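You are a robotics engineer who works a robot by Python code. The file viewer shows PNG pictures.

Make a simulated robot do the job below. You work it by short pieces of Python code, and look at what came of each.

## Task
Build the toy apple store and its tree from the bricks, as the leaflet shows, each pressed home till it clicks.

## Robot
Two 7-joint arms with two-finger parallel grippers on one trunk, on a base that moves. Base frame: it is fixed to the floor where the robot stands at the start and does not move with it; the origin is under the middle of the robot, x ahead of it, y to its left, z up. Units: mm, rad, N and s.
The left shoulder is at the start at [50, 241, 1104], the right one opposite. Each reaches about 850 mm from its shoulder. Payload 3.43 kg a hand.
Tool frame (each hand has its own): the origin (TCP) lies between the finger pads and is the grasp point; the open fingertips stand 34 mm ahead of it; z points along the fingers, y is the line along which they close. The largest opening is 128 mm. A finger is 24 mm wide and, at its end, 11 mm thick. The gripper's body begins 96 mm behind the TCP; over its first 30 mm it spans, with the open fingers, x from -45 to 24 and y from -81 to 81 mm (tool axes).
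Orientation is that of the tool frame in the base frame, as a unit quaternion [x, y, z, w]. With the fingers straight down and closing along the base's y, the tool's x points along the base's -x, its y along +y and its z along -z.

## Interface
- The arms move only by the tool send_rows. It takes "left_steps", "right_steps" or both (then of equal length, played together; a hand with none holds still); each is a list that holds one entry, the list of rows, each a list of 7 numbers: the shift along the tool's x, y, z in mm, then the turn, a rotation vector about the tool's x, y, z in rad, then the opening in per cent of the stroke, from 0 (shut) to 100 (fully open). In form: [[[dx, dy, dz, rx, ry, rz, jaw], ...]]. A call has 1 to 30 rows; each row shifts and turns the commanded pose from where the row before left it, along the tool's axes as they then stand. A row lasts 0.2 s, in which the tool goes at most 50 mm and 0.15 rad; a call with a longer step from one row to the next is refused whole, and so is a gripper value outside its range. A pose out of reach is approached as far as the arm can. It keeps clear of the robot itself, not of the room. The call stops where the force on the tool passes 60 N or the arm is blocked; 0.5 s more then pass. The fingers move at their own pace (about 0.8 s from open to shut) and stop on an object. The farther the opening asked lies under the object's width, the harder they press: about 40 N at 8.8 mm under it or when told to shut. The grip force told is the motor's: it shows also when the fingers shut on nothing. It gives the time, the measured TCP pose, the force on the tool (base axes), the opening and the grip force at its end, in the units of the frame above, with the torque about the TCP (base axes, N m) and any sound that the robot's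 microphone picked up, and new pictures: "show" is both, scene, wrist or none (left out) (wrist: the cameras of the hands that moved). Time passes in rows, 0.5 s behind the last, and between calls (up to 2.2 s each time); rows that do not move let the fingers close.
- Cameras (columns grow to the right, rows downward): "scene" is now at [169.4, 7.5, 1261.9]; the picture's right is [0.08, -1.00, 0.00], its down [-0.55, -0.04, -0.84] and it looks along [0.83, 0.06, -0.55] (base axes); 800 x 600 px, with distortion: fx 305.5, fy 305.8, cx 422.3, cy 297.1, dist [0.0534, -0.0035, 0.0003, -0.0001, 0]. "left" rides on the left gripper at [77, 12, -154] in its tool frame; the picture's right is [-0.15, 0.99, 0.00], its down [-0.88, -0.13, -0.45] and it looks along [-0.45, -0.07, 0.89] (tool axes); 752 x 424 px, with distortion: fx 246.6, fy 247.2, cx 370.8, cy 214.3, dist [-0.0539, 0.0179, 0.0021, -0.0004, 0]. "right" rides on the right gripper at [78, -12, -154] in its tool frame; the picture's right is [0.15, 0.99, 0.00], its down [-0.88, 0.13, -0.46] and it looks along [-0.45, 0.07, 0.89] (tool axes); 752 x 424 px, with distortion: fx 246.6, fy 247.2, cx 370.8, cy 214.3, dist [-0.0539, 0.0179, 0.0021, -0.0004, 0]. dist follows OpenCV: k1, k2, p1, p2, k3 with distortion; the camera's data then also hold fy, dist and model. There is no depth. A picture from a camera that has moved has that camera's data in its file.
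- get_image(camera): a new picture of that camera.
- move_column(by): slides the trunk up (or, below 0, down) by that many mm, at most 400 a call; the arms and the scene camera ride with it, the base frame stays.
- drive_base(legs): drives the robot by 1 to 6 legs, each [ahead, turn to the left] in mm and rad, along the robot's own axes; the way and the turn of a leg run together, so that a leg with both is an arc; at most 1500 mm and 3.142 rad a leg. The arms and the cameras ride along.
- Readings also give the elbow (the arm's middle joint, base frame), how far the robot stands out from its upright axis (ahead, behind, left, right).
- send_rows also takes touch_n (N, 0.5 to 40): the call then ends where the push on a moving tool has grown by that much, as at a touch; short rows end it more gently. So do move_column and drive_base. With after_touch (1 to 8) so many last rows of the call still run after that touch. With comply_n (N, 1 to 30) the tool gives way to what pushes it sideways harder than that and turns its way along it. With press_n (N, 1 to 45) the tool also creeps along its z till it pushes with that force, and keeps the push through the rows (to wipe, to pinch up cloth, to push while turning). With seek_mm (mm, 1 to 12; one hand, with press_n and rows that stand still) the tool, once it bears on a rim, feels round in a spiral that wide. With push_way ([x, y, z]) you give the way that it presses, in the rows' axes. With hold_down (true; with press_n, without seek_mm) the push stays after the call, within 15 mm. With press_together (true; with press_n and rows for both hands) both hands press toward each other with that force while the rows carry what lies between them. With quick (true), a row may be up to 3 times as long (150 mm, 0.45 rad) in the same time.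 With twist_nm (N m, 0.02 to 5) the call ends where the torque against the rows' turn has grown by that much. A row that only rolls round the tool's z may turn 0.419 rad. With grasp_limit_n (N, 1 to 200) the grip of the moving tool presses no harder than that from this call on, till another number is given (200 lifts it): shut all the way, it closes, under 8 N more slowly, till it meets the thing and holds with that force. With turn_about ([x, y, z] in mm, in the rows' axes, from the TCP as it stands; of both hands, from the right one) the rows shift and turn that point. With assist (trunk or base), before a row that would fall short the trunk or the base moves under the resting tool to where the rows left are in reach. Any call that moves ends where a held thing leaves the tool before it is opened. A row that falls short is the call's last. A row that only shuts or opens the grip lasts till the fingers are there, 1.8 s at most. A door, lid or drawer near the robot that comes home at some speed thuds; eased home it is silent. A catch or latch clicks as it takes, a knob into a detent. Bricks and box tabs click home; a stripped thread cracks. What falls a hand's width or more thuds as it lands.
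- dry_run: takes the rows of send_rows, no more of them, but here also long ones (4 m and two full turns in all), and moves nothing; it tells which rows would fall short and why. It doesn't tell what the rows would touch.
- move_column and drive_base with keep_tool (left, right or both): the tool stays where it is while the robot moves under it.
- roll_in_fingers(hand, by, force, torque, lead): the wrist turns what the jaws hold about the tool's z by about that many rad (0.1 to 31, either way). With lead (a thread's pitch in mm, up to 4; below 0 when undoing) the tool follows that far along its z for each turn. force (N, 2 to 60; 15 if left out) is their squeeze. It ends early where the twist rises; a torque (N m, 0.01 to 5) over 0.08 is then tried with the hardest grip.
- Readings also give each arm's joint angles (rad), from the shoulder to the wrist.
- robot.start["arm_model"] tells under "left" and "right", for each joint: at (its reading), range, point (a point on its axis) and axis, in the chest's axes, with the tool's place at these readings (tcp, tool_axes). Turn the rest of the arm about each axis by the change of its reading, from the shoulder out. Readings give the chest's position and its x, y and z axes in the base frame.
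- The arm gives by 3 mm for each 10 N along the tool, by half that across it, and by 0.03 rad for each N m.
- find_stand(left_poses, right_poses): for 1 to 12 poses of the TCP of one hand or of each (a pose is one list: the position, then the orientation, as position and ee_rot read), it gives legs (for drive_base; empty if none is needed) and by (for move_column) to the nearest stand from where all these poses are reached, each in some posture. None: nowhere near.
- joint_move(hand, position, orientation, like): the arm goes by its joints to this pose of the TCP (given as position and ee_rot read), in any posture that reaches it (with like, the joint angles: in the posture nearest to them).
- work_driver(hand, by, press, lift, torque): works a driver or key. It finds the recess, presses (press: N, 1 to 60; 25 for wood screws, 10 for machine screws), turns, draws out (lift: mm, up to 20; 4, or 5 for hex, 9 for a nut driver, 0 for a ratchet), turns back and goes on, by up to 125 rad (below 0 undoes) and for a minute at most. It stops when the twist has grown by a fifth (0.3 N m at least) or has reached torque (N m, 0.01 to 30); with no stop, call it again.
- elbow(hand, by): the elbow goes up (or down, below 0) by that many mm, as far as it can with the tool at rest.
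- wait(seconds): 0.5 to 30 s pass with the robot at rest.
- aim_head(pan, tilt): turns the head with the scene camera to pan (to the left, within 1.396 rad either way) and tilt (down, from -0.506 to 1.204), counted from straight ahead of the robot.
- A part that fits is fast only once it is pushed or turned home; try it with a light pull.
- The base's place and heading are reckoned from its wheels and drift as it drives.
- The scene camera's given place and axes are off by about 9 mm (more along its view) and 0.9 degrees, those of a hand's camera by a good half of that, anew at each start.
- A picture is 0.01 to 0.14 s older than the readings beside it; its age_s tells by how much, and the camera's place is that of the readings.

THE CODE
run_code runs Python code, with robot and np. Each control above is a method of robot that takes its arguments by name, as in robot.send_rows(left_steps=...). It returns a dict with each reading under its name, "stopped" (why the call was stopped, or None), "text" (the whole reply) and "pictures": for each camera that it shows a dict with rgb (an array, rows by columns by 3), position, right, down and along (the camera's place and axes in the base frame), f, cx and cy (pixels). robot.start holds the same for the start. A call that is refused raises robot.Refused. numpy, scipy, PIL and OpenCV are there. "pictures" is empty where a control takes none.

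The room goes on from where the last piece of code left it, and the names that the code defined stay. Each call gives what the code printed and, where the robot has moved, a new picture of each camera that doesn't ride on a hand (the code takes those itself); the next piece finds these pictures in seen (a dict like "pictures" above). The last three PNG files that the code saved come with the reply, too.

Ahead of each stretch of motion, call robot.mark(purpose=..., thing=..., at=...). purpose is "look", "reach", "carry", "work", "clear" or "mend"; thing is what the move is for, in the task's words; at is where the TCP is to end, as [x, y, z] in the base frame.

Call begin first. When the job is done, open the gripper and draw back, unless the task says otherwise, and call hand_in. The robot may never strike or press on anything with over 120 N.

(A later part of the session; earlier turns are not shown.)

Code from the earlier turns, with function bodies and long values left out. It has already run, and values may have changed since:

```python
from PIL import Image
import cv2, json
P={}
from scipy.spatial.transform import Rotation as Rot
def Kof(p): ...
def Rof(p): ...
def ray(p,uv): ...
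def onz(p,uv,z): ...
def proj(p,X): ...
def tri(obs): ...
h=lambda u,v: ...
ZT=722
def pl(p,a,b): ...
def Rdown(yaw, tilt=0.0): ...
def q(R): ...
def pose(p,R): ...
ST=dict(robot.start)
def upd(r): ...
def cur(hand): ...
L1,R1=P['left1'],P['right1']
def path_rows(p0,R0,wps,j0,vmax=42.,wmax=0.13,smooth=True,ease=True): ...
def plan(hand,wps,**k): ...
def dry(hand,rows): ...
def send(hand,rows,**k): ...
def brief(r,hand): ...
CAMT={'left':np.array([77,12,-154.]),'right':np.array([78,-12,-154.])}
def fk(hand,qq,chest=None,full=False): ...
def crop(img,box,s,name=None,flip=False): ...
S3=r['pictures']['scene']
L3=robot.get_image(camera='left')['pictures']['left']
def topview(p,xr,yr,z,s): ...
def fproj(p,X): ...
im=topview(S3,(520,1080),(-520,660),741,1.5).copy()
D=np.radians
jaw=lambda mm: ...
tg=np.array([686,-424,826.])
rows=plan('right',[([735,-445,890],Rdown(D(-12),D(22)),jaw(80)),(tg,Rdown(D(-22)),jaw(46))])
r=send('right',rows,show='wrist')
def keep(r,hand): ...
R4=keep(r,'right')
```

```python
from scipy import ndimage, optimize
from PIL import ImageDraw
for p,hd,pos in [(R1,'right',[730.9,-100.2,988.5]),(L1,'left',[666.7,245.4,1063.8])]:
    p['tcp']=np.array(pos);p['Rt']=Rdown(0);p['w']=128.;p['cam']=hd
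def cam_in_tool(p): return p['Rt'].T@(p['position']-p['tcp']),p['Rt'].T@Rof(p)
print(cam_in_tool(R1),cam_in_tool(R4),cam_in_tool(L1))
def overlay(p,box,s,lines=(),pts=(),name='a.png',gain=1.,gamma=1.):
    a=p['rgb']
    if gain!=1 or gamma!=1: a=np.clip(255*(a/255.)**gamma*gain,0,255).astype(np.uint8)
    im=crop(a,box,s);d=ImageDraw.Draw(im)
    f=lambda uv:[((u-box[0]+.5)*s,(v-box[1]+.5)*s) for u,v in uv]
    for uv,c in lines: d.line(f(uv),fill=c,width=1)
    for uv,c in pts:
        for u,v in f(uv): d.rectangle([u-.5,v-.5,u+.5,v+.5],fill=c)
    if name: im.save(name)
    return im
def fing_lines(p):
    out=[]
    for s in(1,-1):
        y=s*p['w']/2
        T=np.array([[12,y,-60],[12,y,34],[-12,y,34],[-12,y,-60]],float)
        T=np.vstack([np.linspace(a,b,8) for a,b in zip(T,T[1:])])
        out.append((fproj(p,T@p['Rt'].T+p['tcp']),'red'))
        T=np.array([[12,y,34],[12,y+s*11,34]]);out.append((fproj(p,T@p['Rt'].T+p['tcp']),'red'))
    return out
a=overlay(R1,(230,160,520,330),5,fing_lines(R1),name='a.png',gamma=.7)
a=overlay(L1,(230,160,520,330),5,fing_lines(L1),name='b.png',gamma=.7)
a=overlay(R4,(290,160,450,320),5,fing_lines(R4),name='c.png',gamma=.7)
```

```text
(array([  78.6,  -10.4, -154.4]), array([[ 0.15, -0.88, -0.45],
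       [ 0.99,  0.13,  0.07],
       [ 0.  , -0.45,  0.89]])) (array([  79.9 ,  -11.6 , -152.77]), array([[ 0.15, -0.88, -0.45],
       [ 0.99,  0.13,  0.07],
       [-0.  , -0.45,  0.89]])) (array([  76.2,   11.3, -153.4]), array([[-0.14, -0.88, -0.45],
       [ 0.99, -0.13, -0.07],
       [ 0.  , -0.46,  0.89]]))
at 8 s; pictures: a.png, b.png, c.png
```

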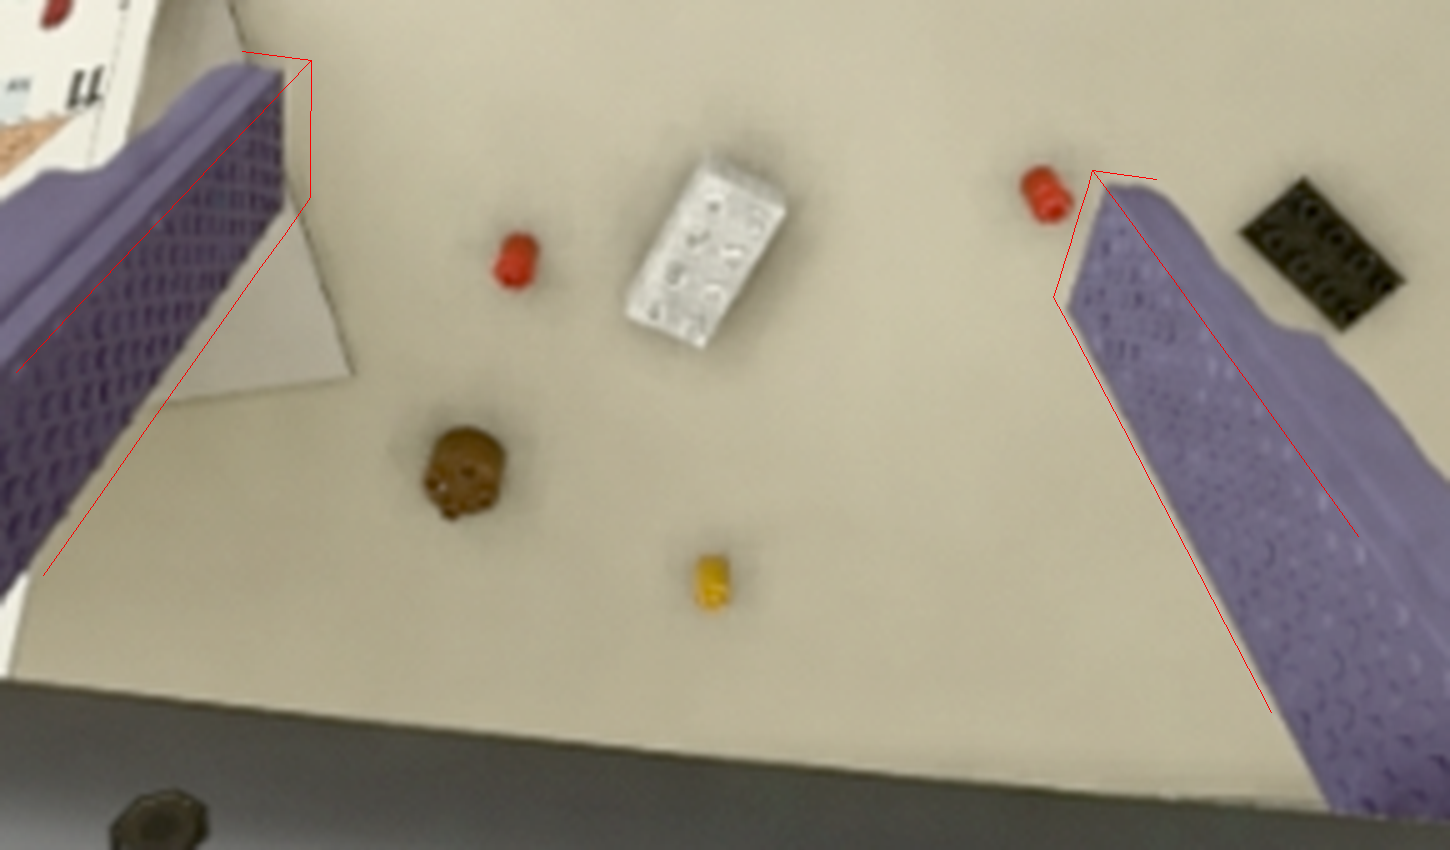

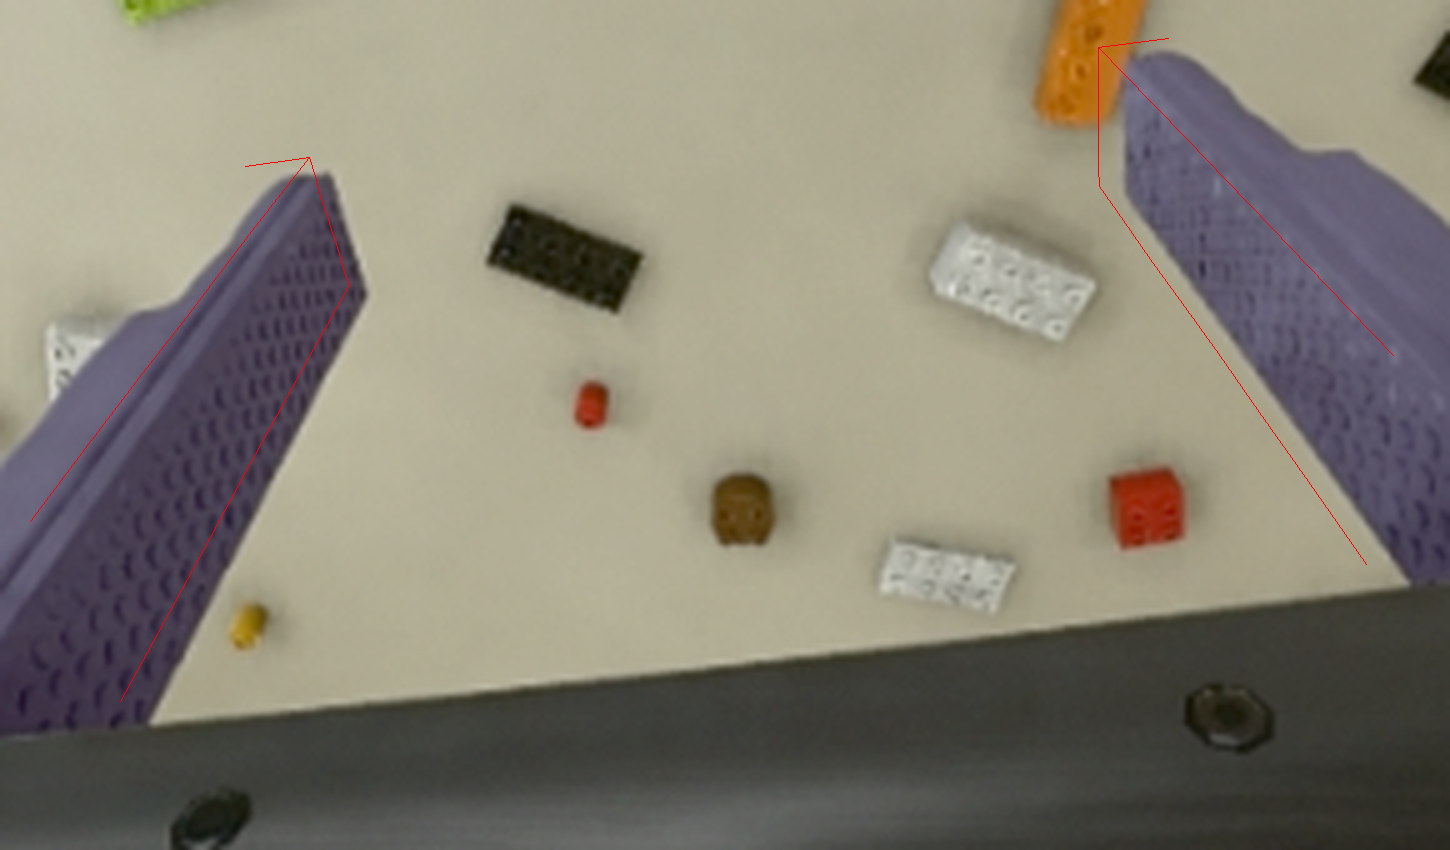

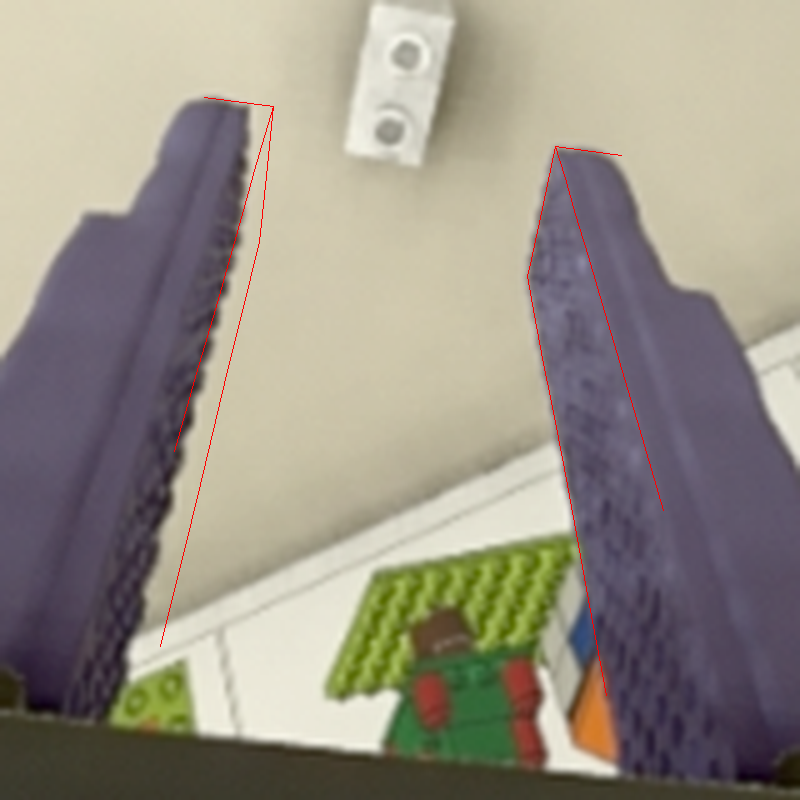

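```python
G=dict(P=16.,H=19.2,HP=6.4,SH=4.2,SR=4.7,SI=3.0)
def ngon_hull(cx,cy,r,z0,z1,n=12):
    a=np.arange(n)*2*np.pi/n
    A=np.vstack([np.c_[np.cos(a),np.sin(a),np.zeros(n)],[0,0,1],[0,0,-1]])
    return A,np.r_[r*np.cos(np.pi/n)+np.cos(a)*cx+np.sin(a)*cy,z1,-z0]
def box_hull(lo,hi): return np.vstack([np.eye(3),-np.eye(3)]),np.r_[hi,-np.array(lo)]
def mk(nx,ny,kind='brick',step=1.2):
    Pp=G['P'];hh=G['HP'] if kind=='plate' else G['H'];a=nx*Pp/2-.1;b=ny*Pp/2-.1
    segs=[];circ=[];hulls=[];cyl=[]
    st=[((i-(nx-1)/2)*Pp,(j-(ny-1)/2)*Pp) for i in range(nx) for j in range(ny)]
    def loop(c,tag): 
        for i in range(len(c)): segs.append((c[i],c[(i+1)%len(c)],tag))
    if kind=='round':
        circ+=[(0,0,hh,a,0),(0,0,0,a,2)];hulls.append(ngon_hull(0,0,a,0,hh,24));cyl.append((a,0,hh))
    elif kind=='slope':  # studs on +y side, slope falls to -y
        st=[s for s in st if s[1]>0];lip=G.get('LIP',3.4)
        for s in(1,-1): loop([(s*a,b,0),(s*a,b,hh),(s*a,0,hh),(s*a,-b,lip),(s*a,-b,0)],0)
        for y,z in[(b,0),(b,hh),(0,hh),(-b,lip),(-b,0)]: segs.append(((-a,y,z),(a,y,z),0 if z>0 else 2))
        A,bb=box_hull([-a,-b,0],[a,b,hh]);n=np.array([0,-(hh-lip),b]);n/=np.linalg.norm(n)
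        hulls.append((np.vstack([A,n]),np.r_[bb,n@[0,0,hh]]))
    else:
        c=[(a,b),(-a,b),(-a,-b),(a,-b)]
        loop([(x,y,hh) for x,y in c],0)
        if kind=='arch':
            for s in(1,-1):
                segs.append(((s*a,-b,0),(s*a,b,0),2))
                for t in(1,-1): segs.append(((s*a,t*b,0),(s*16,t*b,0),2))
        else: loop([(x,y,0) for x,y in c],2)
        for x,y in c: segs.append(((x,y,0),(x,y,hh),0))
        hulls.append(box_hull([-a,-b,0],[a,b,hh]))
    for x,y in st:
        circ+=[(x,y,hh+G['SH'],G['SR'],3),(x,y,hh+G['SH'],G['SI'],1)]
        hulls.append(ngon_hull(x,y,G['SR'],hh,hh+G['SH'],8))
    pts=[];tan=[];tag=[];rad=[]
    for p0,p1,t in segs:
        p0=np.array(p0,float);p1=np.array(p1,float);l=np.linalg.norm(p1-p0);n=max(1,int((l-1.5)/step))
        for s in (np.arange(n)+.5)/n*(l-1.5)+.75: pts.append(p0+(p1-p0)*s/l);tan.append((p1-p0)/l);tag.append(t)
    for x,y,z,r,t in circ:
        n=max(12,int(2*np.pi*r/step/1.2))
        for an in np.arange(n)*2*np.pi/n: pts.append([x+r*np.cos(an),y+r*np.sin(an),z]);tan.append([-np.sin(an),np.cos(an),0]);tag.append(t)
    return dict(pts=np.array(pts),tan=np.array(tan),tag=np.array(tag),hulls=hulls,cyl=cyl,h=hh,studs=np.array([[x,y,hh+G['SH']] for x,y in st]))
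def blocked(pts,cam,hulls,eps=.25):
    out=np.zeros(len(pts),bool);d=cam-pts
    for A,b in hulls:
        s=pts@A.T-(b-eps);dd=d@A.T
        with np.errstate(divide='ignore',invalid='ignore'): t=-s/dd
        t0=np.where(dd<0,t,-np.inf).max(1);t1=np.where(dd>0,t,np.inf).min(1)
        out|=(np.maximum(t0,0)<np.minimum(t1,1))
    return out
def xf_hulls(hulls,R,t): return [(A@R.T,b+A@R.T@t) for A,b in hulls]
def grip_hulls(p):
    if 'tcp' not in p: return []
    w=p['w']/2;H=[]
    for s in(1,-1):
        for (t,z0,z1,xx) in[(14.5,-100,35.5,13.5),(22,-100,2,14.5),(28,-100,-30,15)]:
            ys=sorted([s*(w-.3),s*(w+t)]);H.append(box_hull([-xx,ys[0],z0],[xx,ys[1],z1]))
    H.append(box_hull([-45,-85,-140],[27,85,-93]))
    return xf_hulls(H,p['Rt'],p['tcp'])
def view_model(p,m,R,t,occ=()):
    cam=R.T@(p['position']-t);pts,tan,tag=m['pts'],m['tan'],m['tag']
    for r,z0,z1 in m['cyl']:
        an=np.arctan2(cam[1],cam[0]);dl=np.arccos(min(1,r/np.hypot(cam[0],cam[1])))
        zs=np.arange(z0+1,z1-.5,1.2)
        for s in(1,-1):
            pts=np.vstack([pts,np.c_[np.full(len(zs),r*np.cos(an+s*dl)),np.full(len(zs),r*np.sin(an+s*dl)),zs]]);tan=np.vstack([tan,np.tile([0,0,1.],(len(zs),1))]);tag=np.r_[tag,np.zeros(len(zs),int)]
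    ok=~blocked(pts,cam,m['hulls'])
    W=pts@R.T+t
    ok&=~blocked(W,p['position'],list(occ)+grip_hulls(p))
    uv=fproj(p,W);Hh,Ww=p['rgb'].shape[:2]
    ok&=(uv[:,0]>3)&(uv[:,0]<Ww-4)&(uv[:,1]>3)&(uv[:,1]<Hh-4)&((W-p['position'])@Rof(p)[:,2]>20)
    u2=fproj(p,W+.2*tan@R.T);tt=u2-uv;ln=np.linalg.norm(tt,axis=1);tt/=ln[:,None]+1e-9
    n=np.c_[-tt[:,1],tt[:,0]]   # for circles seen from above: points outward
    ok&=ln>.2*np.median(ln)
    return pts[ok],n[ok],tag[ok]
UP=4
def grads(p,sig):
    key='g%.2f'%sig
    if key not in p:
        a=(p['rgb'].astype(np.float32)/255+.01)**.6
        a=cv2.resize(a,None,fx=UP,fy=UP,interpolation=cv2.INTER_CUBIC)
        a=cv2.GaussianBlur(a,(0,0),sig*UP)
        p[key]=(cv2.Sobel(a,cv2.CV_32F,1,0)*(UP/8),cv2.Sobel(a,cv2.CV_32F,0,1)*(UP/8))
    return p[key]
def samp(g,uv):
    x=np.clip((uv[:,0]+.5)*UP-.5,0,g.shape[1]-1.001);y=np.clip((uv[:,1]+.5)*UP-.5,0,g.shape[0]-1.001)
    i=y.astype(int);j=x.astype(int);a=(y-i)[:,None];b=(x-j)[:,None]
    return g[i,j]*(1-a)*(1-b)+g[i+1,j]*a*(1-b)+g[i,j+1]*(1-a)*b+g[i+1,j+1]*a*b
def escore(p,uv,n,tag,sig):
    gx,gy=grads(p,sig);gn=samp(gx,uv)*n[:,:1]+samp(gy,uv)*n[:,1:]
    v=np.linalg.norm(gn,axis=1);s=gn.sum(1)/1.732
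    v=np.where(tag==1,s,v);wt=np.choose(tag,[1.,1.,.5,.35])
    return float((wt*v/(np.abs(v)+.06)).sum()/max(1,wt.sum()))
Rz=lambda a: Rot.from_euler('z',a).as_matrix()
def drop(p):
    for k in [k for k in p if k.startswith('g0') or k.startswith('g1') or k.startswith('g2')]: del p[k]
def fit(p,m,R,t,dof='xyw',rng=8,arng=8,occ=(),F=np.eye(3),coarse=True):
    """pose fit; increments in frame F: x,y,z shifts, u,v,w turns (about the model's top centre)"""
    t=np.array(t,float);idx=['xyzuvw'.index(c) for c in dof];c0=np.array([0,0,m['h']]);L_=max(10.,np.abs(m['pts'][:,:2]).max())
    def app(R,t,x):
        d=np.zeros(6);d[idx]=x;Rn=Rot.from_rotvec(F@d[3:]/L_).as_matrix()@R
        return Rn,t+F@d[:3]+R@c0-Rn@c0
    if coarse:
        best=(-9,)
        for a in (np.arange(-arng,arng+.1,min(4,80/L_)) if 'w' in dof and arng>0 else [0]):
            Ra=Rot.from_rotvec(F[:,2]*D(a)).as_matrix()@R
            pts,n,tag=view_model(p,m,Ra,t,occ);W=pts@Ra.T+t
            if len(W)>900: k=np.random.RandomState(0).choice(len(W),900,replace=False);W,n,tag=W[k],n[k],tag[k]
            uv0=fproj(p,W);J=[fproj(p,W+F[:,k])-uv0 for k in(0,1)]
            for dx in (np.arange(-rng,rng+.1,1.) if 'x' in dof else [0]):
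                for dy in (np.arange(-rng,rng+.1,1.) if 'y' in dof else [0]):
                    s=escore(p,uv0+dx*J[0]+dy*J[1],n,tag,.7)
                    if s>best[0]: best=(s,Ra,t+F[:,0]*dx+F[:,1]*dy)
        _,R,t=best
    for sig,st in[(.7,.7),(.4,.35)]:
        pts,n,tag=view_model(p,m,R,t,occ)
        def f(x):
            Rn,tn=app(R,t,x);return -escore(p,fproj(p,pts@Rn.T+tn),n,tag,sig)
        x0=np.zeros(len(idx));o=optimize.minimize(f,x0,method='Nelder-Mead',options=dict(initial_simplex=np.vstack([x0,np.eye(len(idx))*st]),xatol=.01,fatol=1e-6,maxfev=1500))
        R,t=app(R,t,o.x)
    return R,t,-o.fun
def showfit(p,items,occ=(),name=None,pad=8,size=520,gamma=1.,box=None):
    pts=[]
    for k,(m,R,t) in enumerate(items):
        oc=list(occ)+[hh for j,(m2,R2_,t2) in enumerate(items) if j!=k for hh in xf_hulls(m2['hulls'][:1],R2_,t2)]
        q_,n,tag=view_model(p,m,R,t,oc);pts.append((fproj(p,q_@R.T+t),['magenta','cyan','yellow'][k%3]))
    if box is None:
        al=np.vstack([x[0] for x in pts]);lo=np.maximum(np.floor(al.min(0))-pad,0).astype(int);hi=np.minimum(np.ceil(al.max(0))+pad,p['rgb'].shape[1::-1]).astype(int);box=(lo[0],lo[1],hi[0],hi[1])
    s=max(1,int(size/max(box[2]-box[0],box[3]-box[1])))
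    return overlay(p,box,s,pts=pts,name=name,gamma=gamma)
def sheet(ims,name='a.png',cols=3):
    w=max(i.width for i in ims);hh=max(i.height for i in ims);cols=min(cols,len(ims));rows_=(len(ims)+cols-1)//cols
    o=Image.new('RGB',(w*cols,hh*rows_))
    for k,i in enumerate(ims): o.paste(i,(k%cols*w,k//cols*hh))
    o.save(name)
yawof=lambda R: np.degrees(np.arctan2(R[1,0],R[0,0]))
import time;t0=time.time()
ims=[];F4={}
for n,m,uv,ya in [('w12b',mk(2,1),(740,354),-22),('grey',mk(2,2),(868,91),7),('g22',mk(2,2),(562,194),-17),('w12a',mk(2,1),(1334,283),-8),('wh24b',mk(4,2),(1372,487),-17)]:
    t=onz(R4,h(*uv),ZT+21)-[0,0,21]
    R,t,s=fit(R4,m,Rz(D(ya)),t,'xyzw',rng=4,arng=12);print(n,t,yawof(R),s,time.time()-t0);F4[n]=(R,t)
    ims.append(showfit(R4,[(m,R,t)]))
sheet(ims)
```

```text
w12b [ 686.12 -424.7   723.37] -25.45791863224534 0.6809897622507107 2.06754994392395
grey [ 588.68 -346.9   724.81] 11.060442869690153 0.5851659655066931 2.9001762866973877
g22 [ 595.76 -481.62  725.06] -7.321552047538885 0.6907474655502293 3.7344706058502197
w12a [ 715.01 -136.4   724.29] -8.851514683988364 0.611432411576972 4.612229108810425
wh24b [849.76 -79.7  724.84] -19.830753182866072 0.5890843703221653 6.2623512744903564
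at 8 s; pictures: a.png
```

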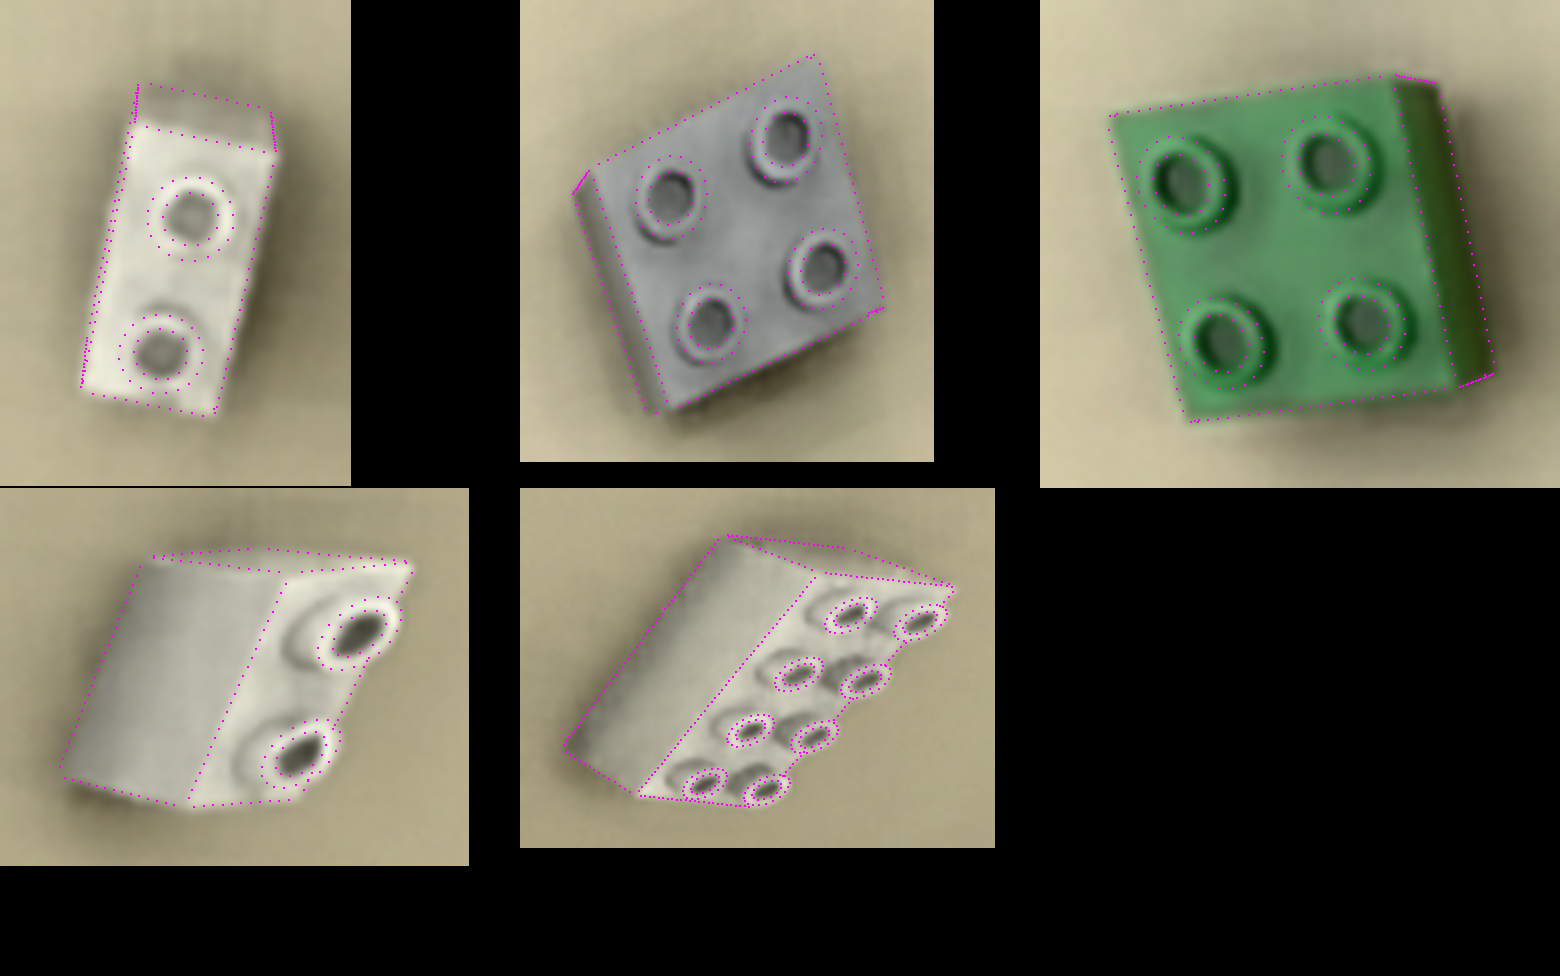

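```python
G['SH']=4.5;G['SI']=2.9
OBJ=dict(plate=((12,6,'plate'),(631,92,-81)),w12b=((2,1,'brick'),(686,-425,-25)),w12a=((2,1,'brick'),(718,-136,-9)),grey=((2,2,'brick'),(589,-347,11)),g22=((2,2,'brick'),(596,-482,-7)),
 wh24b=((4,2,'brick'),(855,-81,-19)),wh24a=((4,2,'brick'),(875,366,56)),blue=((4,2,'arch'),(584,534,0)),blka=((4,2,'plate'),(832,160,54)),blkb=((4,2,'plate'),(810,570,56)),
 or1=((4,2,'slope'),(762,390,-16)),or2=((4,2,'slope'),(858,460,42)),g44=((4,4,'plate'),(707,533,0)),g24=((4,2,'brick'),(650,415,80)),
 brna=((2,2,'round'),(982,222,5)),brnb=((2,2,'round'),(972,-163,30)),red1=((1,1,'round'),(937,583,0)),red2=((1,1,'round'),(908,158,0)),red3=((1,1,'round'),(818,44,0)),red4=((1,1,'round'),(871,-146,0)),yel=((1,1,'round'),(1018,-52,0)))
MOD={k:mk(*v[0]) for k,v in OBJ.items()}
L3['tcp']=np.array(ST['left_position']);L3['Rt']=Rdown(0);L3['w']=128.;L3['cam']='left';S3['cam']='scene'
def fitall(p,names,z,rng=12,cols=5,name='a.png',size=330):
    out={};ims=[]
    for n in names:
        x,y,a=OBJ[n][1];m=MOD[n]
        R,t,s=fit(p,m,Rz(D(a)),[x,y,z],'xyzw' if n=='plate' else ('xy' if OBJ[n][0][:2]==(1,1) else 'xyw'),rng=rng if n!='plate' else 8,arng=2 if n=='plate' else 6 if OBJ[n][0][2]!='round' else 20)
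        out[n]=(R,t,s);ims.append(showfit(p,[(m,R,t)],size=size,pad=5,gamma=.8));print(n,t,round(yawof(R),1),round(s,2))
    sheet(ims,name,cols);return out
t0=time.time()
FR1=fitall(R1,['plate','w12b','w12a','wh24b','wh24a','blka','blkb','or1','or2','g44','g24','brnb','red1','red3','red4','yel'],724,name='a.png',cols=6,size=300);print(time.time()-t0)
```

```text
plate [624.61  82.86 725.43] -81.1 0.66
w12b [ 685.82 -428.69  724.  ] -26.2 0.63
w12a [ 714.8  -140.89  724.  ] -7.5 0.7
wh24b [850.16 -82.65 724.  ] -18.3 0.57
wh24a [863.26 360.89 724.  ] 58.4 0.45
blka [820.04 151.02 724.  ] 56.9 0.68
blkb [799.21 563.68 724.  ] 57.1 0.51
or1 [752.16 385.09 724.  ] -17.7 0.44
or2 [847.97 447.28 724.  ] 43.6 0.59
g44 [691.91 527.2  724.  ] 0.9 0.49
g24 [636.  403.1 724. ] 78.0 0.65
brnb [ 962.48 -164.08  724.  ] 30.3 0.68
red1 [915.09 563.4  724.  ] 0.0 0.72
red3 [809.79  37.47 724.  ] 0.0 0.73
red4 [ 864.53 -150.37  724.  ] 0.0 0.7
yel [1005.64  -55.91  724.  ] 0.0 0.74
37.72346043586731
at 8 s; pictures: a.png
```

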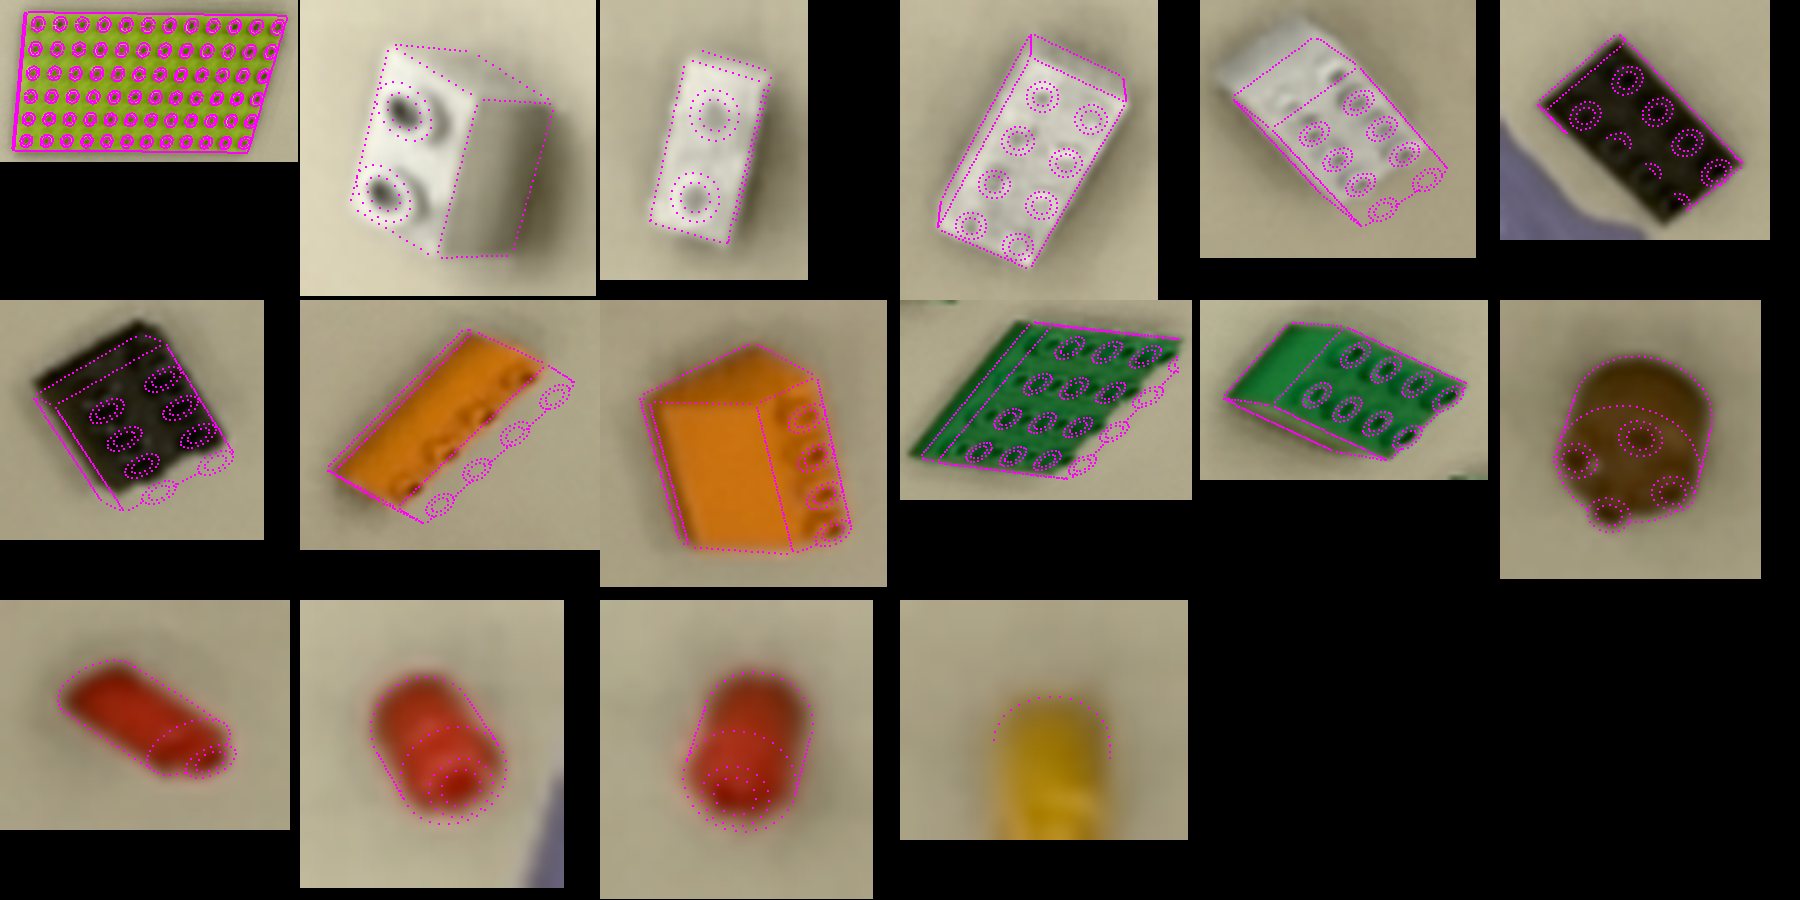

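```python
def grip_hulls(p):
    if 'tcp' not in p: return []
    w=p['w']/2;H=[]
    for s in(1,-1):
        for (t,z0,z1,xx) in[(14,-100,35,13),(22,-100,2,13.5),(28,-100,-30,15)]:
            ys=sorted([s*(w+.3),s*(w+t)]);H.append(box_hull([-xx,ys[0],z0],[xx,ys[1],z1]))
    H.append(box_hull([-45,-85,-140],[22,85,-97]))
    return xf_hulls(H,p['Rt'],p['tcp'])
new=dict(plate=(626,86,-81),w12b=(686,-427,-26),w12a=(715,-139,-8),wh24b=(850,-82,-19),wh24a=(858,351,57),blka=(820,152,57),blkb=(790,552,57),or1=(756,375,-17),or2=(848,448,43),g44=(692,517,1),g24=(638,404,78),brnb=(962,-164,30),red1=(917,566,0),red3=(810,38,0),red4=(864,-149,0),yel=(1006,-55,0),brna=(970,216,5),red2=(898,152,0),blue=(578,522,0))
for k,v in new.items(): OBJ[k]=(OBJ[k][0],v)
FR1.update(fitall(R1,['wh24a','blkb','or1','g44','yel'],724,rng=7,name='a.png',cols=6,size=300))
FS3=fitall(S3,[k for k in OBJ if k!='g22'],724,rng=9,name='b.png',cols=7,size=250)
FL3=fitall(L3,['plate','w12a','grey','wh24a','blka','blkb','g44','g24','blue','brna','red2','red4'],724,rng=9,name='c.png',cols=6,size=280)
```

```text
wh24a [855.68 347.99 724.  ] 58.2 0.58
blkb [791.06 549.85 724.  ] 58.0 0.61
or1 [748.47 372.22 724.  ] -16.4 0.48
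g44 [691.64 519.04 724.  ] 1.2 0.67
yel [1004.27  -56.26  724.  ] 0.0 0.61
plate [631.54  91.7  729.08] -81.9 0.65
w12b [ 687.23 -419.58  724.  ] -26.2 0.67
w12a [ 720.64 -134.02  724.  ] -10.5 0.66
grey [ 591.47 -341.06  724.  ] 10.3 0.71
wh24b [858.89 -77.17 724.  ] -19.3 0.68
wh24a [863.09 346.36 724.  ] 55.3 0.52
blue [584.66 527.75 724.  ] 2.4 0.69
blka [827.37 156.18 724.  ] 55.6 0.57
blkb [799.61 553.72 724.  ] 56.4 0.49
or1 [762.61 384.63 724.  ] -19.2 0.52
or2 [854.29 451.3  724.  ] 45.5 0.45
g44 [705.57 526.74 724.  ] 1.7 0.52
g24 [646.17 399.78 724.  ] 76.8 0.53
brna [981.83 220.46 724.  ] -10.3 0.71
brnb [ 971.66 -160.63  724.  ] 28.6 0.72
red1 [938.82 582.1  724.  ] 0.0 0.78
red2 [908.69 157.95 724.  ] 0.0 0.79
red3 [818.76  43.69 724.  ] 0.0 0.81
red4 [ 871.37 -145.57  724.  ] 0.0 0.79
yel [1017.4   -51.91  724.  ] 0.0 0.72
plate [629.34  88.16 718.94] -81.0 0.55
w12a [ 718.24 -130.07  724.  ] -7.4 0.57
grey [ 595.11 -335.73  724.  ] 12.3 0.66
wh24a [857.46 353.91 724.  ] 57.6 0.57
blka [822.06 158.39 724.  ] 57.5 0.67
blkb [795.75 562.94 724.  ] 57.7 0.66
g44 [694.82 523.97 724.  ] 1.5 0.64
g24 [639.55 407.21 724.  ] 78.7 0.67
blue [574.4  516.72 724.  ] 3.3 0.66
brna [965.21 218.67 724.  ] -5.8 0.62
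red2 [895.66 157.62 724.  ] 0.0 0.75
Traceback (most recent call last):
  File "code17", line 14, in <module>
    FL3=fitall(L3,['plate','w12a','grey','wh24a','blka','blkb','g44','g24','blue','brna','red2','red4'],724,rng=9,name='c.png',cols=6,size=280)
  File "code16", line 14, in fitall
    out[n]=(R,t,s);ims.append(showfit(p,[(m,R,t)],size=size,pad=5,gamma=.8));print(n,t,round(yawof(R),1),round(s,2))
                              ~~~~~~~^^^^^^^^^^^^^^^^^^^^^^^^^^^^^^^^^^^^^^
  File "code15", line 128, in showfit
    al=np.vstack([x[0] for x in pts]);lo=np.maximum(np.floor(al.min(0))-pad,0).astype(int);hi=np.minimum(np.ceil(al.max(0))+pad,p['rgb'].shape[1::-1]).astype(int);box=(lo[0],lo[1],hi[0],hi[1])
                                                             ~~~~~~^^^
ValueError: zero-size array to reduction operation minimum which has no identity
at 8 s; pictures: a.png, b.png
```

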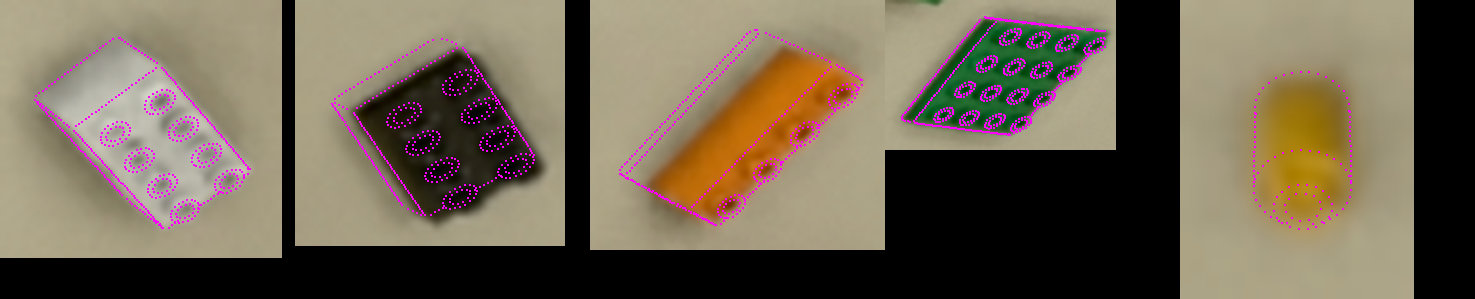

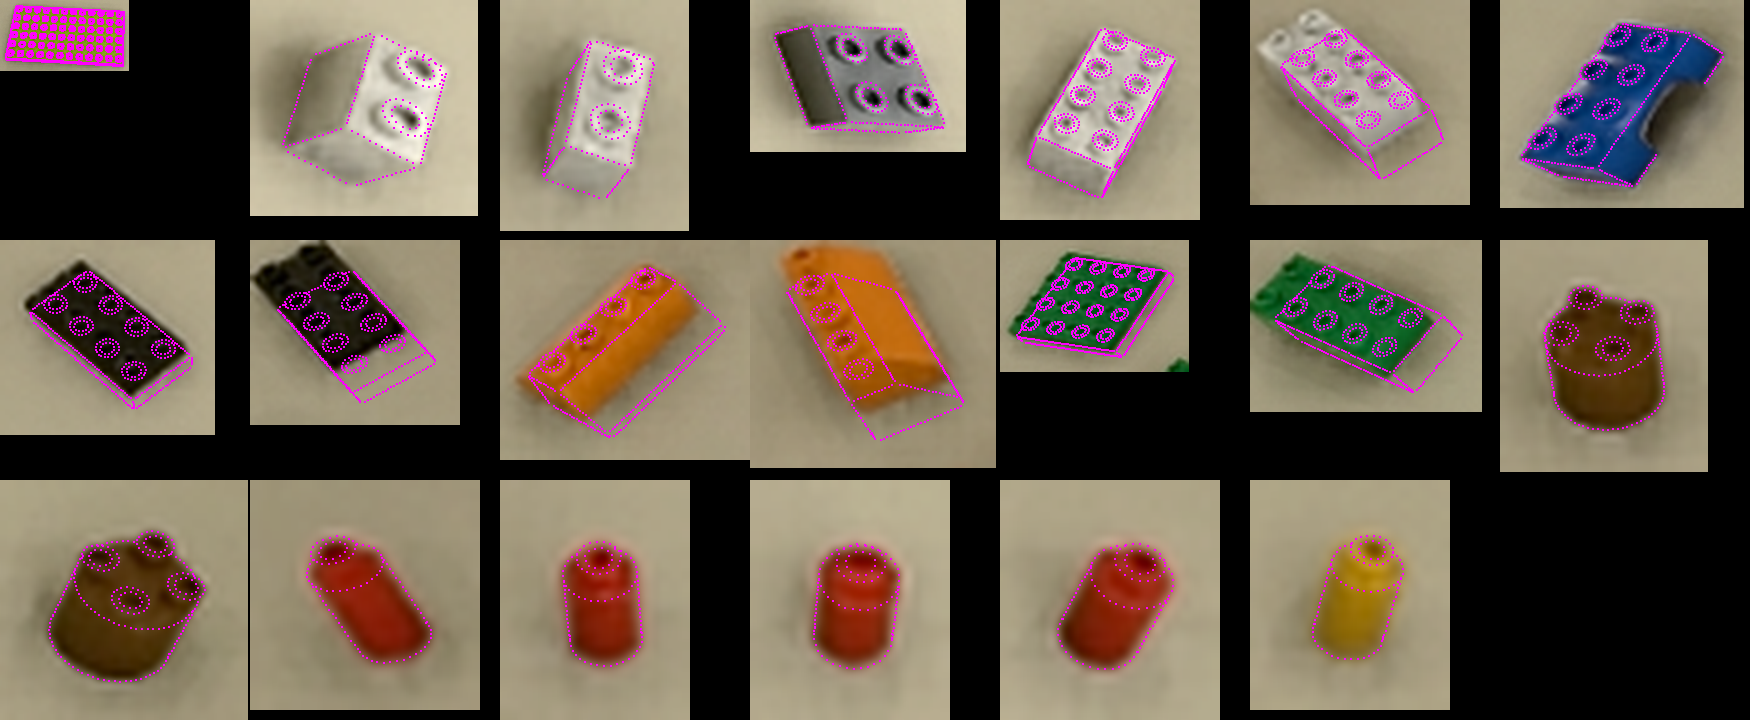

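```python
FL3=fitall(L3,['plate','w12a','grey','wh24a','blka','blkb','g44','g24','blue','brna','red2'],724,rng=9,name='c.png',cols=6,size=280)
def nominal_mount(p): return cam_in_tool(p)
MR={'right':cam_in_tool(P['right']|dict(tcp=np.array(robot.start['right_position']),Rt=Rot.from_quat(robot.start['right_ee_rot']).as_matrix())),
    'left':cam_in_tool(P['left']|dict(tcp=np.array(robot.start['left_position']),Rt=Rot.from_quat(robot.start['left_ee_rot']).as_matrix()))}
print(MR)
for k in MR: MR[k]=(CAMT[k].astype(float),MR[k][1])
def keypts(n):
    (nx,ny,kind)=OBJ[n][0];m=MOD[n];a=nx*8-.1;b=ny*8-.1
    if n=='plate': return np.array([[x,y,m['h']+3] for x in(-88,-30,30,88) for y in(-40,0,40)],float)
    if kind=='round' and nx==1: return np.array([[0,0,11.]])
    return np.array([[x*a*.8,y*b*.8,m['h']*.9] for x in(1,-1) for y in(1,-1)],float)
OBS=[]   # (picture, object, model points, pixels, sigma)
def addobs(p,n,R,t,sig=.3): k=keypts(n);OBS.append((p,n,k,fproj(p,k@R.T+t),sig))
for n,(R,t) in F4.items(): addobs(R4,n,R,t,.25)
for n in ['plate','w12b','w12a','wh24b','wh24a','blka','g44','brnb','red1','red3','red4','yel']: addobs(R1,n,*FR1[n][:2],.25 if n=='plate' else .45)
for n in ['plate','w12b','w12a','grey','wh24b','blue','brna','brnb','red1','red2','red3','red4','yel']: addobs(S3,n,*FS3[n][:2],.25 if n=='plate' else .45)
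for n in FL3: addobs(L3,n,*FL3[n][:2],.25 if n=='plate' else .45)
cp=lambda box,s,u,v:(box[0]+u/s-.5,box[1]+v/s-.5)
b1=(230,160);b4=(290,160)
FING={'right':[(128.,-1,1,cp(b1,5,283,70)),(128.,-1,-1,cp(b1,5,283,208)),(128.,1,1,cp(b1,5,1107,184)),(128.,1,-1,cp(b1,5,1069,309)),(45.8,-1,1,cp(b4,5,249,107)),(45.8,1,1,cp(b4,5,557,150)),(45.8,1,-1,cp(b4,5,527,275))],
      'left':[(128.,-1,1,cp(b1,5,331,174)),(128.,-1,-1,cp(b1,5,367,293)),(128.,1,1,cp(b1,5,1126,58)),(128.,1,-1,cp(b1,5,1126,193))]}
def raw_tool(p):
    # tool pose from the camera's given pose and nominal mount, averaged with the TCP reading
    if 'rawR' not in p:
        p['rawR']=Rof(p);p['rawo']=np.array(p['position'],float)
        if p['cam']!='scene':
            mt,mR=MR[p['cam']];p['tcp_read']=p['tcp'].copy();p['Rt_read']=p['Rt'].copy()
            p['Rt0']=p['rawR']@mR.T;p['tcp_cam']=p['rawo']-p['Rt0']@mt
    return p
def campose(p,cal,e=np.zeros(6),wcam=.5):
    raw_tool(p);c=cal[p['cam']]
    if p['cam']=='scene': return p['rawR']@Rot.from_rotvec(c[3:]).as_matrix(),p['rawo']+p['rawR']@c[:3]+e[:3],None,None
    mt,mR=MR[p['cam']];Rt=Rot.from_rotvec(e[3:]).as_matrix()@p['Rt0'];tcp=wcam*p['tcp_cam']+(1-wcam)*p['tcp_read']+e[:3]
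    return Rt@mR@Rot.from_rotvec(c[3:]).as_matrix(),tcp+Rt@(mt+c[:3]),Rt,tcp
def mini(p,R,o): return dict(position=o,right=R[:,0],down=R[:,1],along=R[:,2],f=p['f'],fy=p['fy'],cx=p['cx'],cy=p['cy'],dist=p['dist'])
def BA(sp=.8,sr=.0015,verbose=True):
    pics=[];[pics.append(o[0]) for o in OBS if not any(o[0] is x for x in pics)]
    names=sorted({o[1] for o in OBS});x0=np.r_[np.zeros(18),724,1.1,12,np.zeros(6*len(pics)),np.concatenate([[*OBJ[n][1][:2],OBJ[n][1][2]] for n in names])]
    def un(x):
        cal={c:x[6*i:6*i+6]*[1,1,1,.003,.003,.003] for i,c in enumerate(['right','left','scene'])}
        E=x[21:21+6*len(pics)].reshape(-1,6);O=dict(zip(names,x[21+6*len(pics):].reshape(-1,3)));return cal,x[18],x[19],x[20],E,O
    def res(x,det=False):
        cal,z,g,fw,E,O=un(x);out=[];dd=[]
        ms=[mini(p,*campose(p,cal,e*[1,1,1,.003,.003,.003])[:2]) for p,e in zip(pics,E)]
        for p,n,k,uv,sg in OBS:
            i=[j for j,x_ in enumerate(pics) if x_ is p][0];o=O[n]
            d=fproj(ms[i],k@Rz(D(o[2])).T+[o[0],o[1],z])-uv;out.append(d.ravel()/sg);dd.append((i,n,round(float(np.sqrt((d**2).mean())),2)))
        for c,fs in FING.items():
            mt,mR=MR[c];pm=mini(R4,mR@Rot.from_rotvec(cal[c][3:]).as_matrix(),mt+cal[c][:3])
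            d=fproj(pm,np.array([[sx*fw,sy*(w/2+g),34] for w,sy,sx,uv in fs]))-np.array([f[3] for f in fs]);out.append(d.ravel()/.4);dd.append((c,np.round(d,1).tolist()))
        for c,s1,s2 in[('right',3.5,.006),('left',3.5,.006),('scene',7,.011)]: out.append(cal[c]/[s1,s1,s1,s2,s2,s2])
        out.append((E*[1/sp,1/sp,1/sp,.003/sr,.003/sr,.003/sr]).ravel());out.append([(fw-12)/.5,(g-1)/1.]);out.append([(O[n][2]-OBJ[n][1][2])/20 for n in names])
        out+=[np.atleast_1d(f(cal,z,O)) for f in EXTRA]
        return dd if det else np.concatenate(out)
    s=optimize.least_squares(res,x0,loss='soft_l1',f_scale=2.,max_nfev=25)
    cal,z,g,fw,E,O=un(s.x);cov=np.linalg.pinv(s.jac.T@s.jac);sd=np.sqrt(np.diag(cov))
    if verbose:
        for i,c in enumerate(cal): print(c,cal[c][:3],np.degrees(cal[c][3:]),'sd',sd[6*i:6*i+3])
        print('z',z,sd[18],'g',g,'fw',fw,'cost',s.cost);print(E)
        if verbose>1: print(res(s.x,True))
    return cal,z,O,pics,E
EXTRA=[]
CAL,ZT,OP,pics,E=BA(verbose=2);print({k:np.round(v,1).tolist() for k,v in OP.items()})
```

```text
plate [629.34  88.16 718.94] -81.0 0.55
w12a [ 718.24 -130.07  724.  ] -7.4 0.57
grey [ 595.11 -335.73  724.  ] 12.3 0.66
wh24a [857.46 353.91 724.  ] 57.6 0.57
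blka [822.06 158.39 724.  ] 57.5 0.67
blkb [795.75 562.94 724.  ] 57.7 0.66
g44 [694.82 523.97 724.  ] 1.5 0.64
g24 [639.55 407.21 724.  ] 78.7 0.67
blue [574.4  516.72 724.  ] 3.3 0.66
brna [965.21 218.67 724.  ] -5.8 0.62
red2 [895.66 157.62 724.  ] 0.0 0.75
{'right': (array([  77.39,  -11.8 , -153.56]), array([[ 0.15, -0.88, -0.45],
       [ 0.99,  0.13,  0.07],
       [-0.  , -0.45,  0.89]])), 'left': (array([  74.59,   10.8 , -154.05]), array([[-0.14, -0.88, -0.45],
       [ 0.99, -0.13, -0.07],
       [ 0.  , -0.46,  0.89]]))}
right [0.68 2.02 6.51] [-0.31  0.01  0.17] sd [0.59 0.33 1.02]
left [ 2.44 -2.58 -0.26] [-0.21 -0.37  0.17] sd [0.69 0.48 0.98]
scene [5.75 4.   4.35] [-0.49 -0.1  -0.59] sd [1.3  1.28 1.42]
z 720.5939288066977 1.1505285688691178 g 1.3599182312560276 fw 11.523259825249392 cost 28.651993482358353
[[-0.51 -1.08 -0.05 -0.4   0.05  0.05]
 [ 0.39 -0.13  0.97  0.29 -0.04  0.02]
 [-0.   -0.07 -0.07  0.   -0.   -0.  ]
 [ 0.12  1.5  -0.78 -0.05 -0.1   0.11]]
[(0, 'w12b', 0.11), (0, 'grey', 0.15), (0, 'g22', 0.1), (0, 'w12a', 0.11), (0, 'wh24b', 0.1), (1, 'plate', 0.06), (1, 'w12b', 0.15), (1, 'w12a', 0.12), (1, 'wh24b', 0.18), (1, 'wh24a', 0.08), (1, 'blka', 0.08), (1, 'g44', 0.09), (1, 'brnb', 0.07), (1, 'red1', 0.12), (1, 'red3', 0.21), (1, 'red4', 0.12), (1, 'yel', 0.14), (2, 'plate', 0.06), (2, 'w12b', 0.1), (2, 'w12a', 0.21), (2, 'grey', 0.08), (2, 'wh24b', 0.19), (2, 'blue', 0.22), (2, 'brna', 0.22), (2, 'brnb', 0.11), (2, 'red1', 0.12), (2, 'red2', 0.04), (2, 'red3', 0.25), (2, 'red4', 0.15), (2, 'yel', 0.14), (3, 'plate', 0.05), (3, 'w12a', 0.09), (3, 'grey', 0.16), (3, 'wh24a', 0.1), (3, 'blka', 0.12), (3, 'blkb', 0.03), (3, 'g44', 0.07), (3, 'g24', 0.05), (3, 'blue', 0.1), (3, 'brna', 0.2), (3, 'red2', 0.04), ('right', [[0.1, 0.1], [0.2, -0.3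], [-0.1, 0.1], [-0.4, -0.0], [0.1, -0.1], [-0.1, -0.2], [0.4, 0.5]]), ('left', [[-0.4, -0.4], [-0.1, 0.1], [0.1, 0.4], [0.1, -0.1]])]
{'blka': [822.5, 152.7, 56.9], 'blkb': [797.1, 560.0, 57.5], 'blue': [574.4, 514.3, 2.9], 'brna': [967.4, 213.5, -7.8], 'brnb': [963.6, -162.2, 29.7], 'g22': [597.3, -480.5, -7.5], 'g24': [639.3, 404.5, 78.4], 'g44': [695.4, 521.2, 1.3], 'grey': [590.7, -346.8, 11.0], 'plate': [627.2, 85.1, -81.3], 'red1': [919.9, 567.4, -0.0], 'red2': [897.0, 151.8, -0.0], 'red3': [811.3, 38.7, 0.0], 'red4': [865.4, -148.4, -0.0], 'w12a': [716.4, -138.4, -8.6], 'w12b': [686.8, -424.1, -25.7], 'wh24a': [858.8, 350.0, 57.9], 'wh24b': [851.5, -80.8, -19.4], 'yel': [1006.4, -54.4, 0.0]}
at 8 s; pictures: c.png
```

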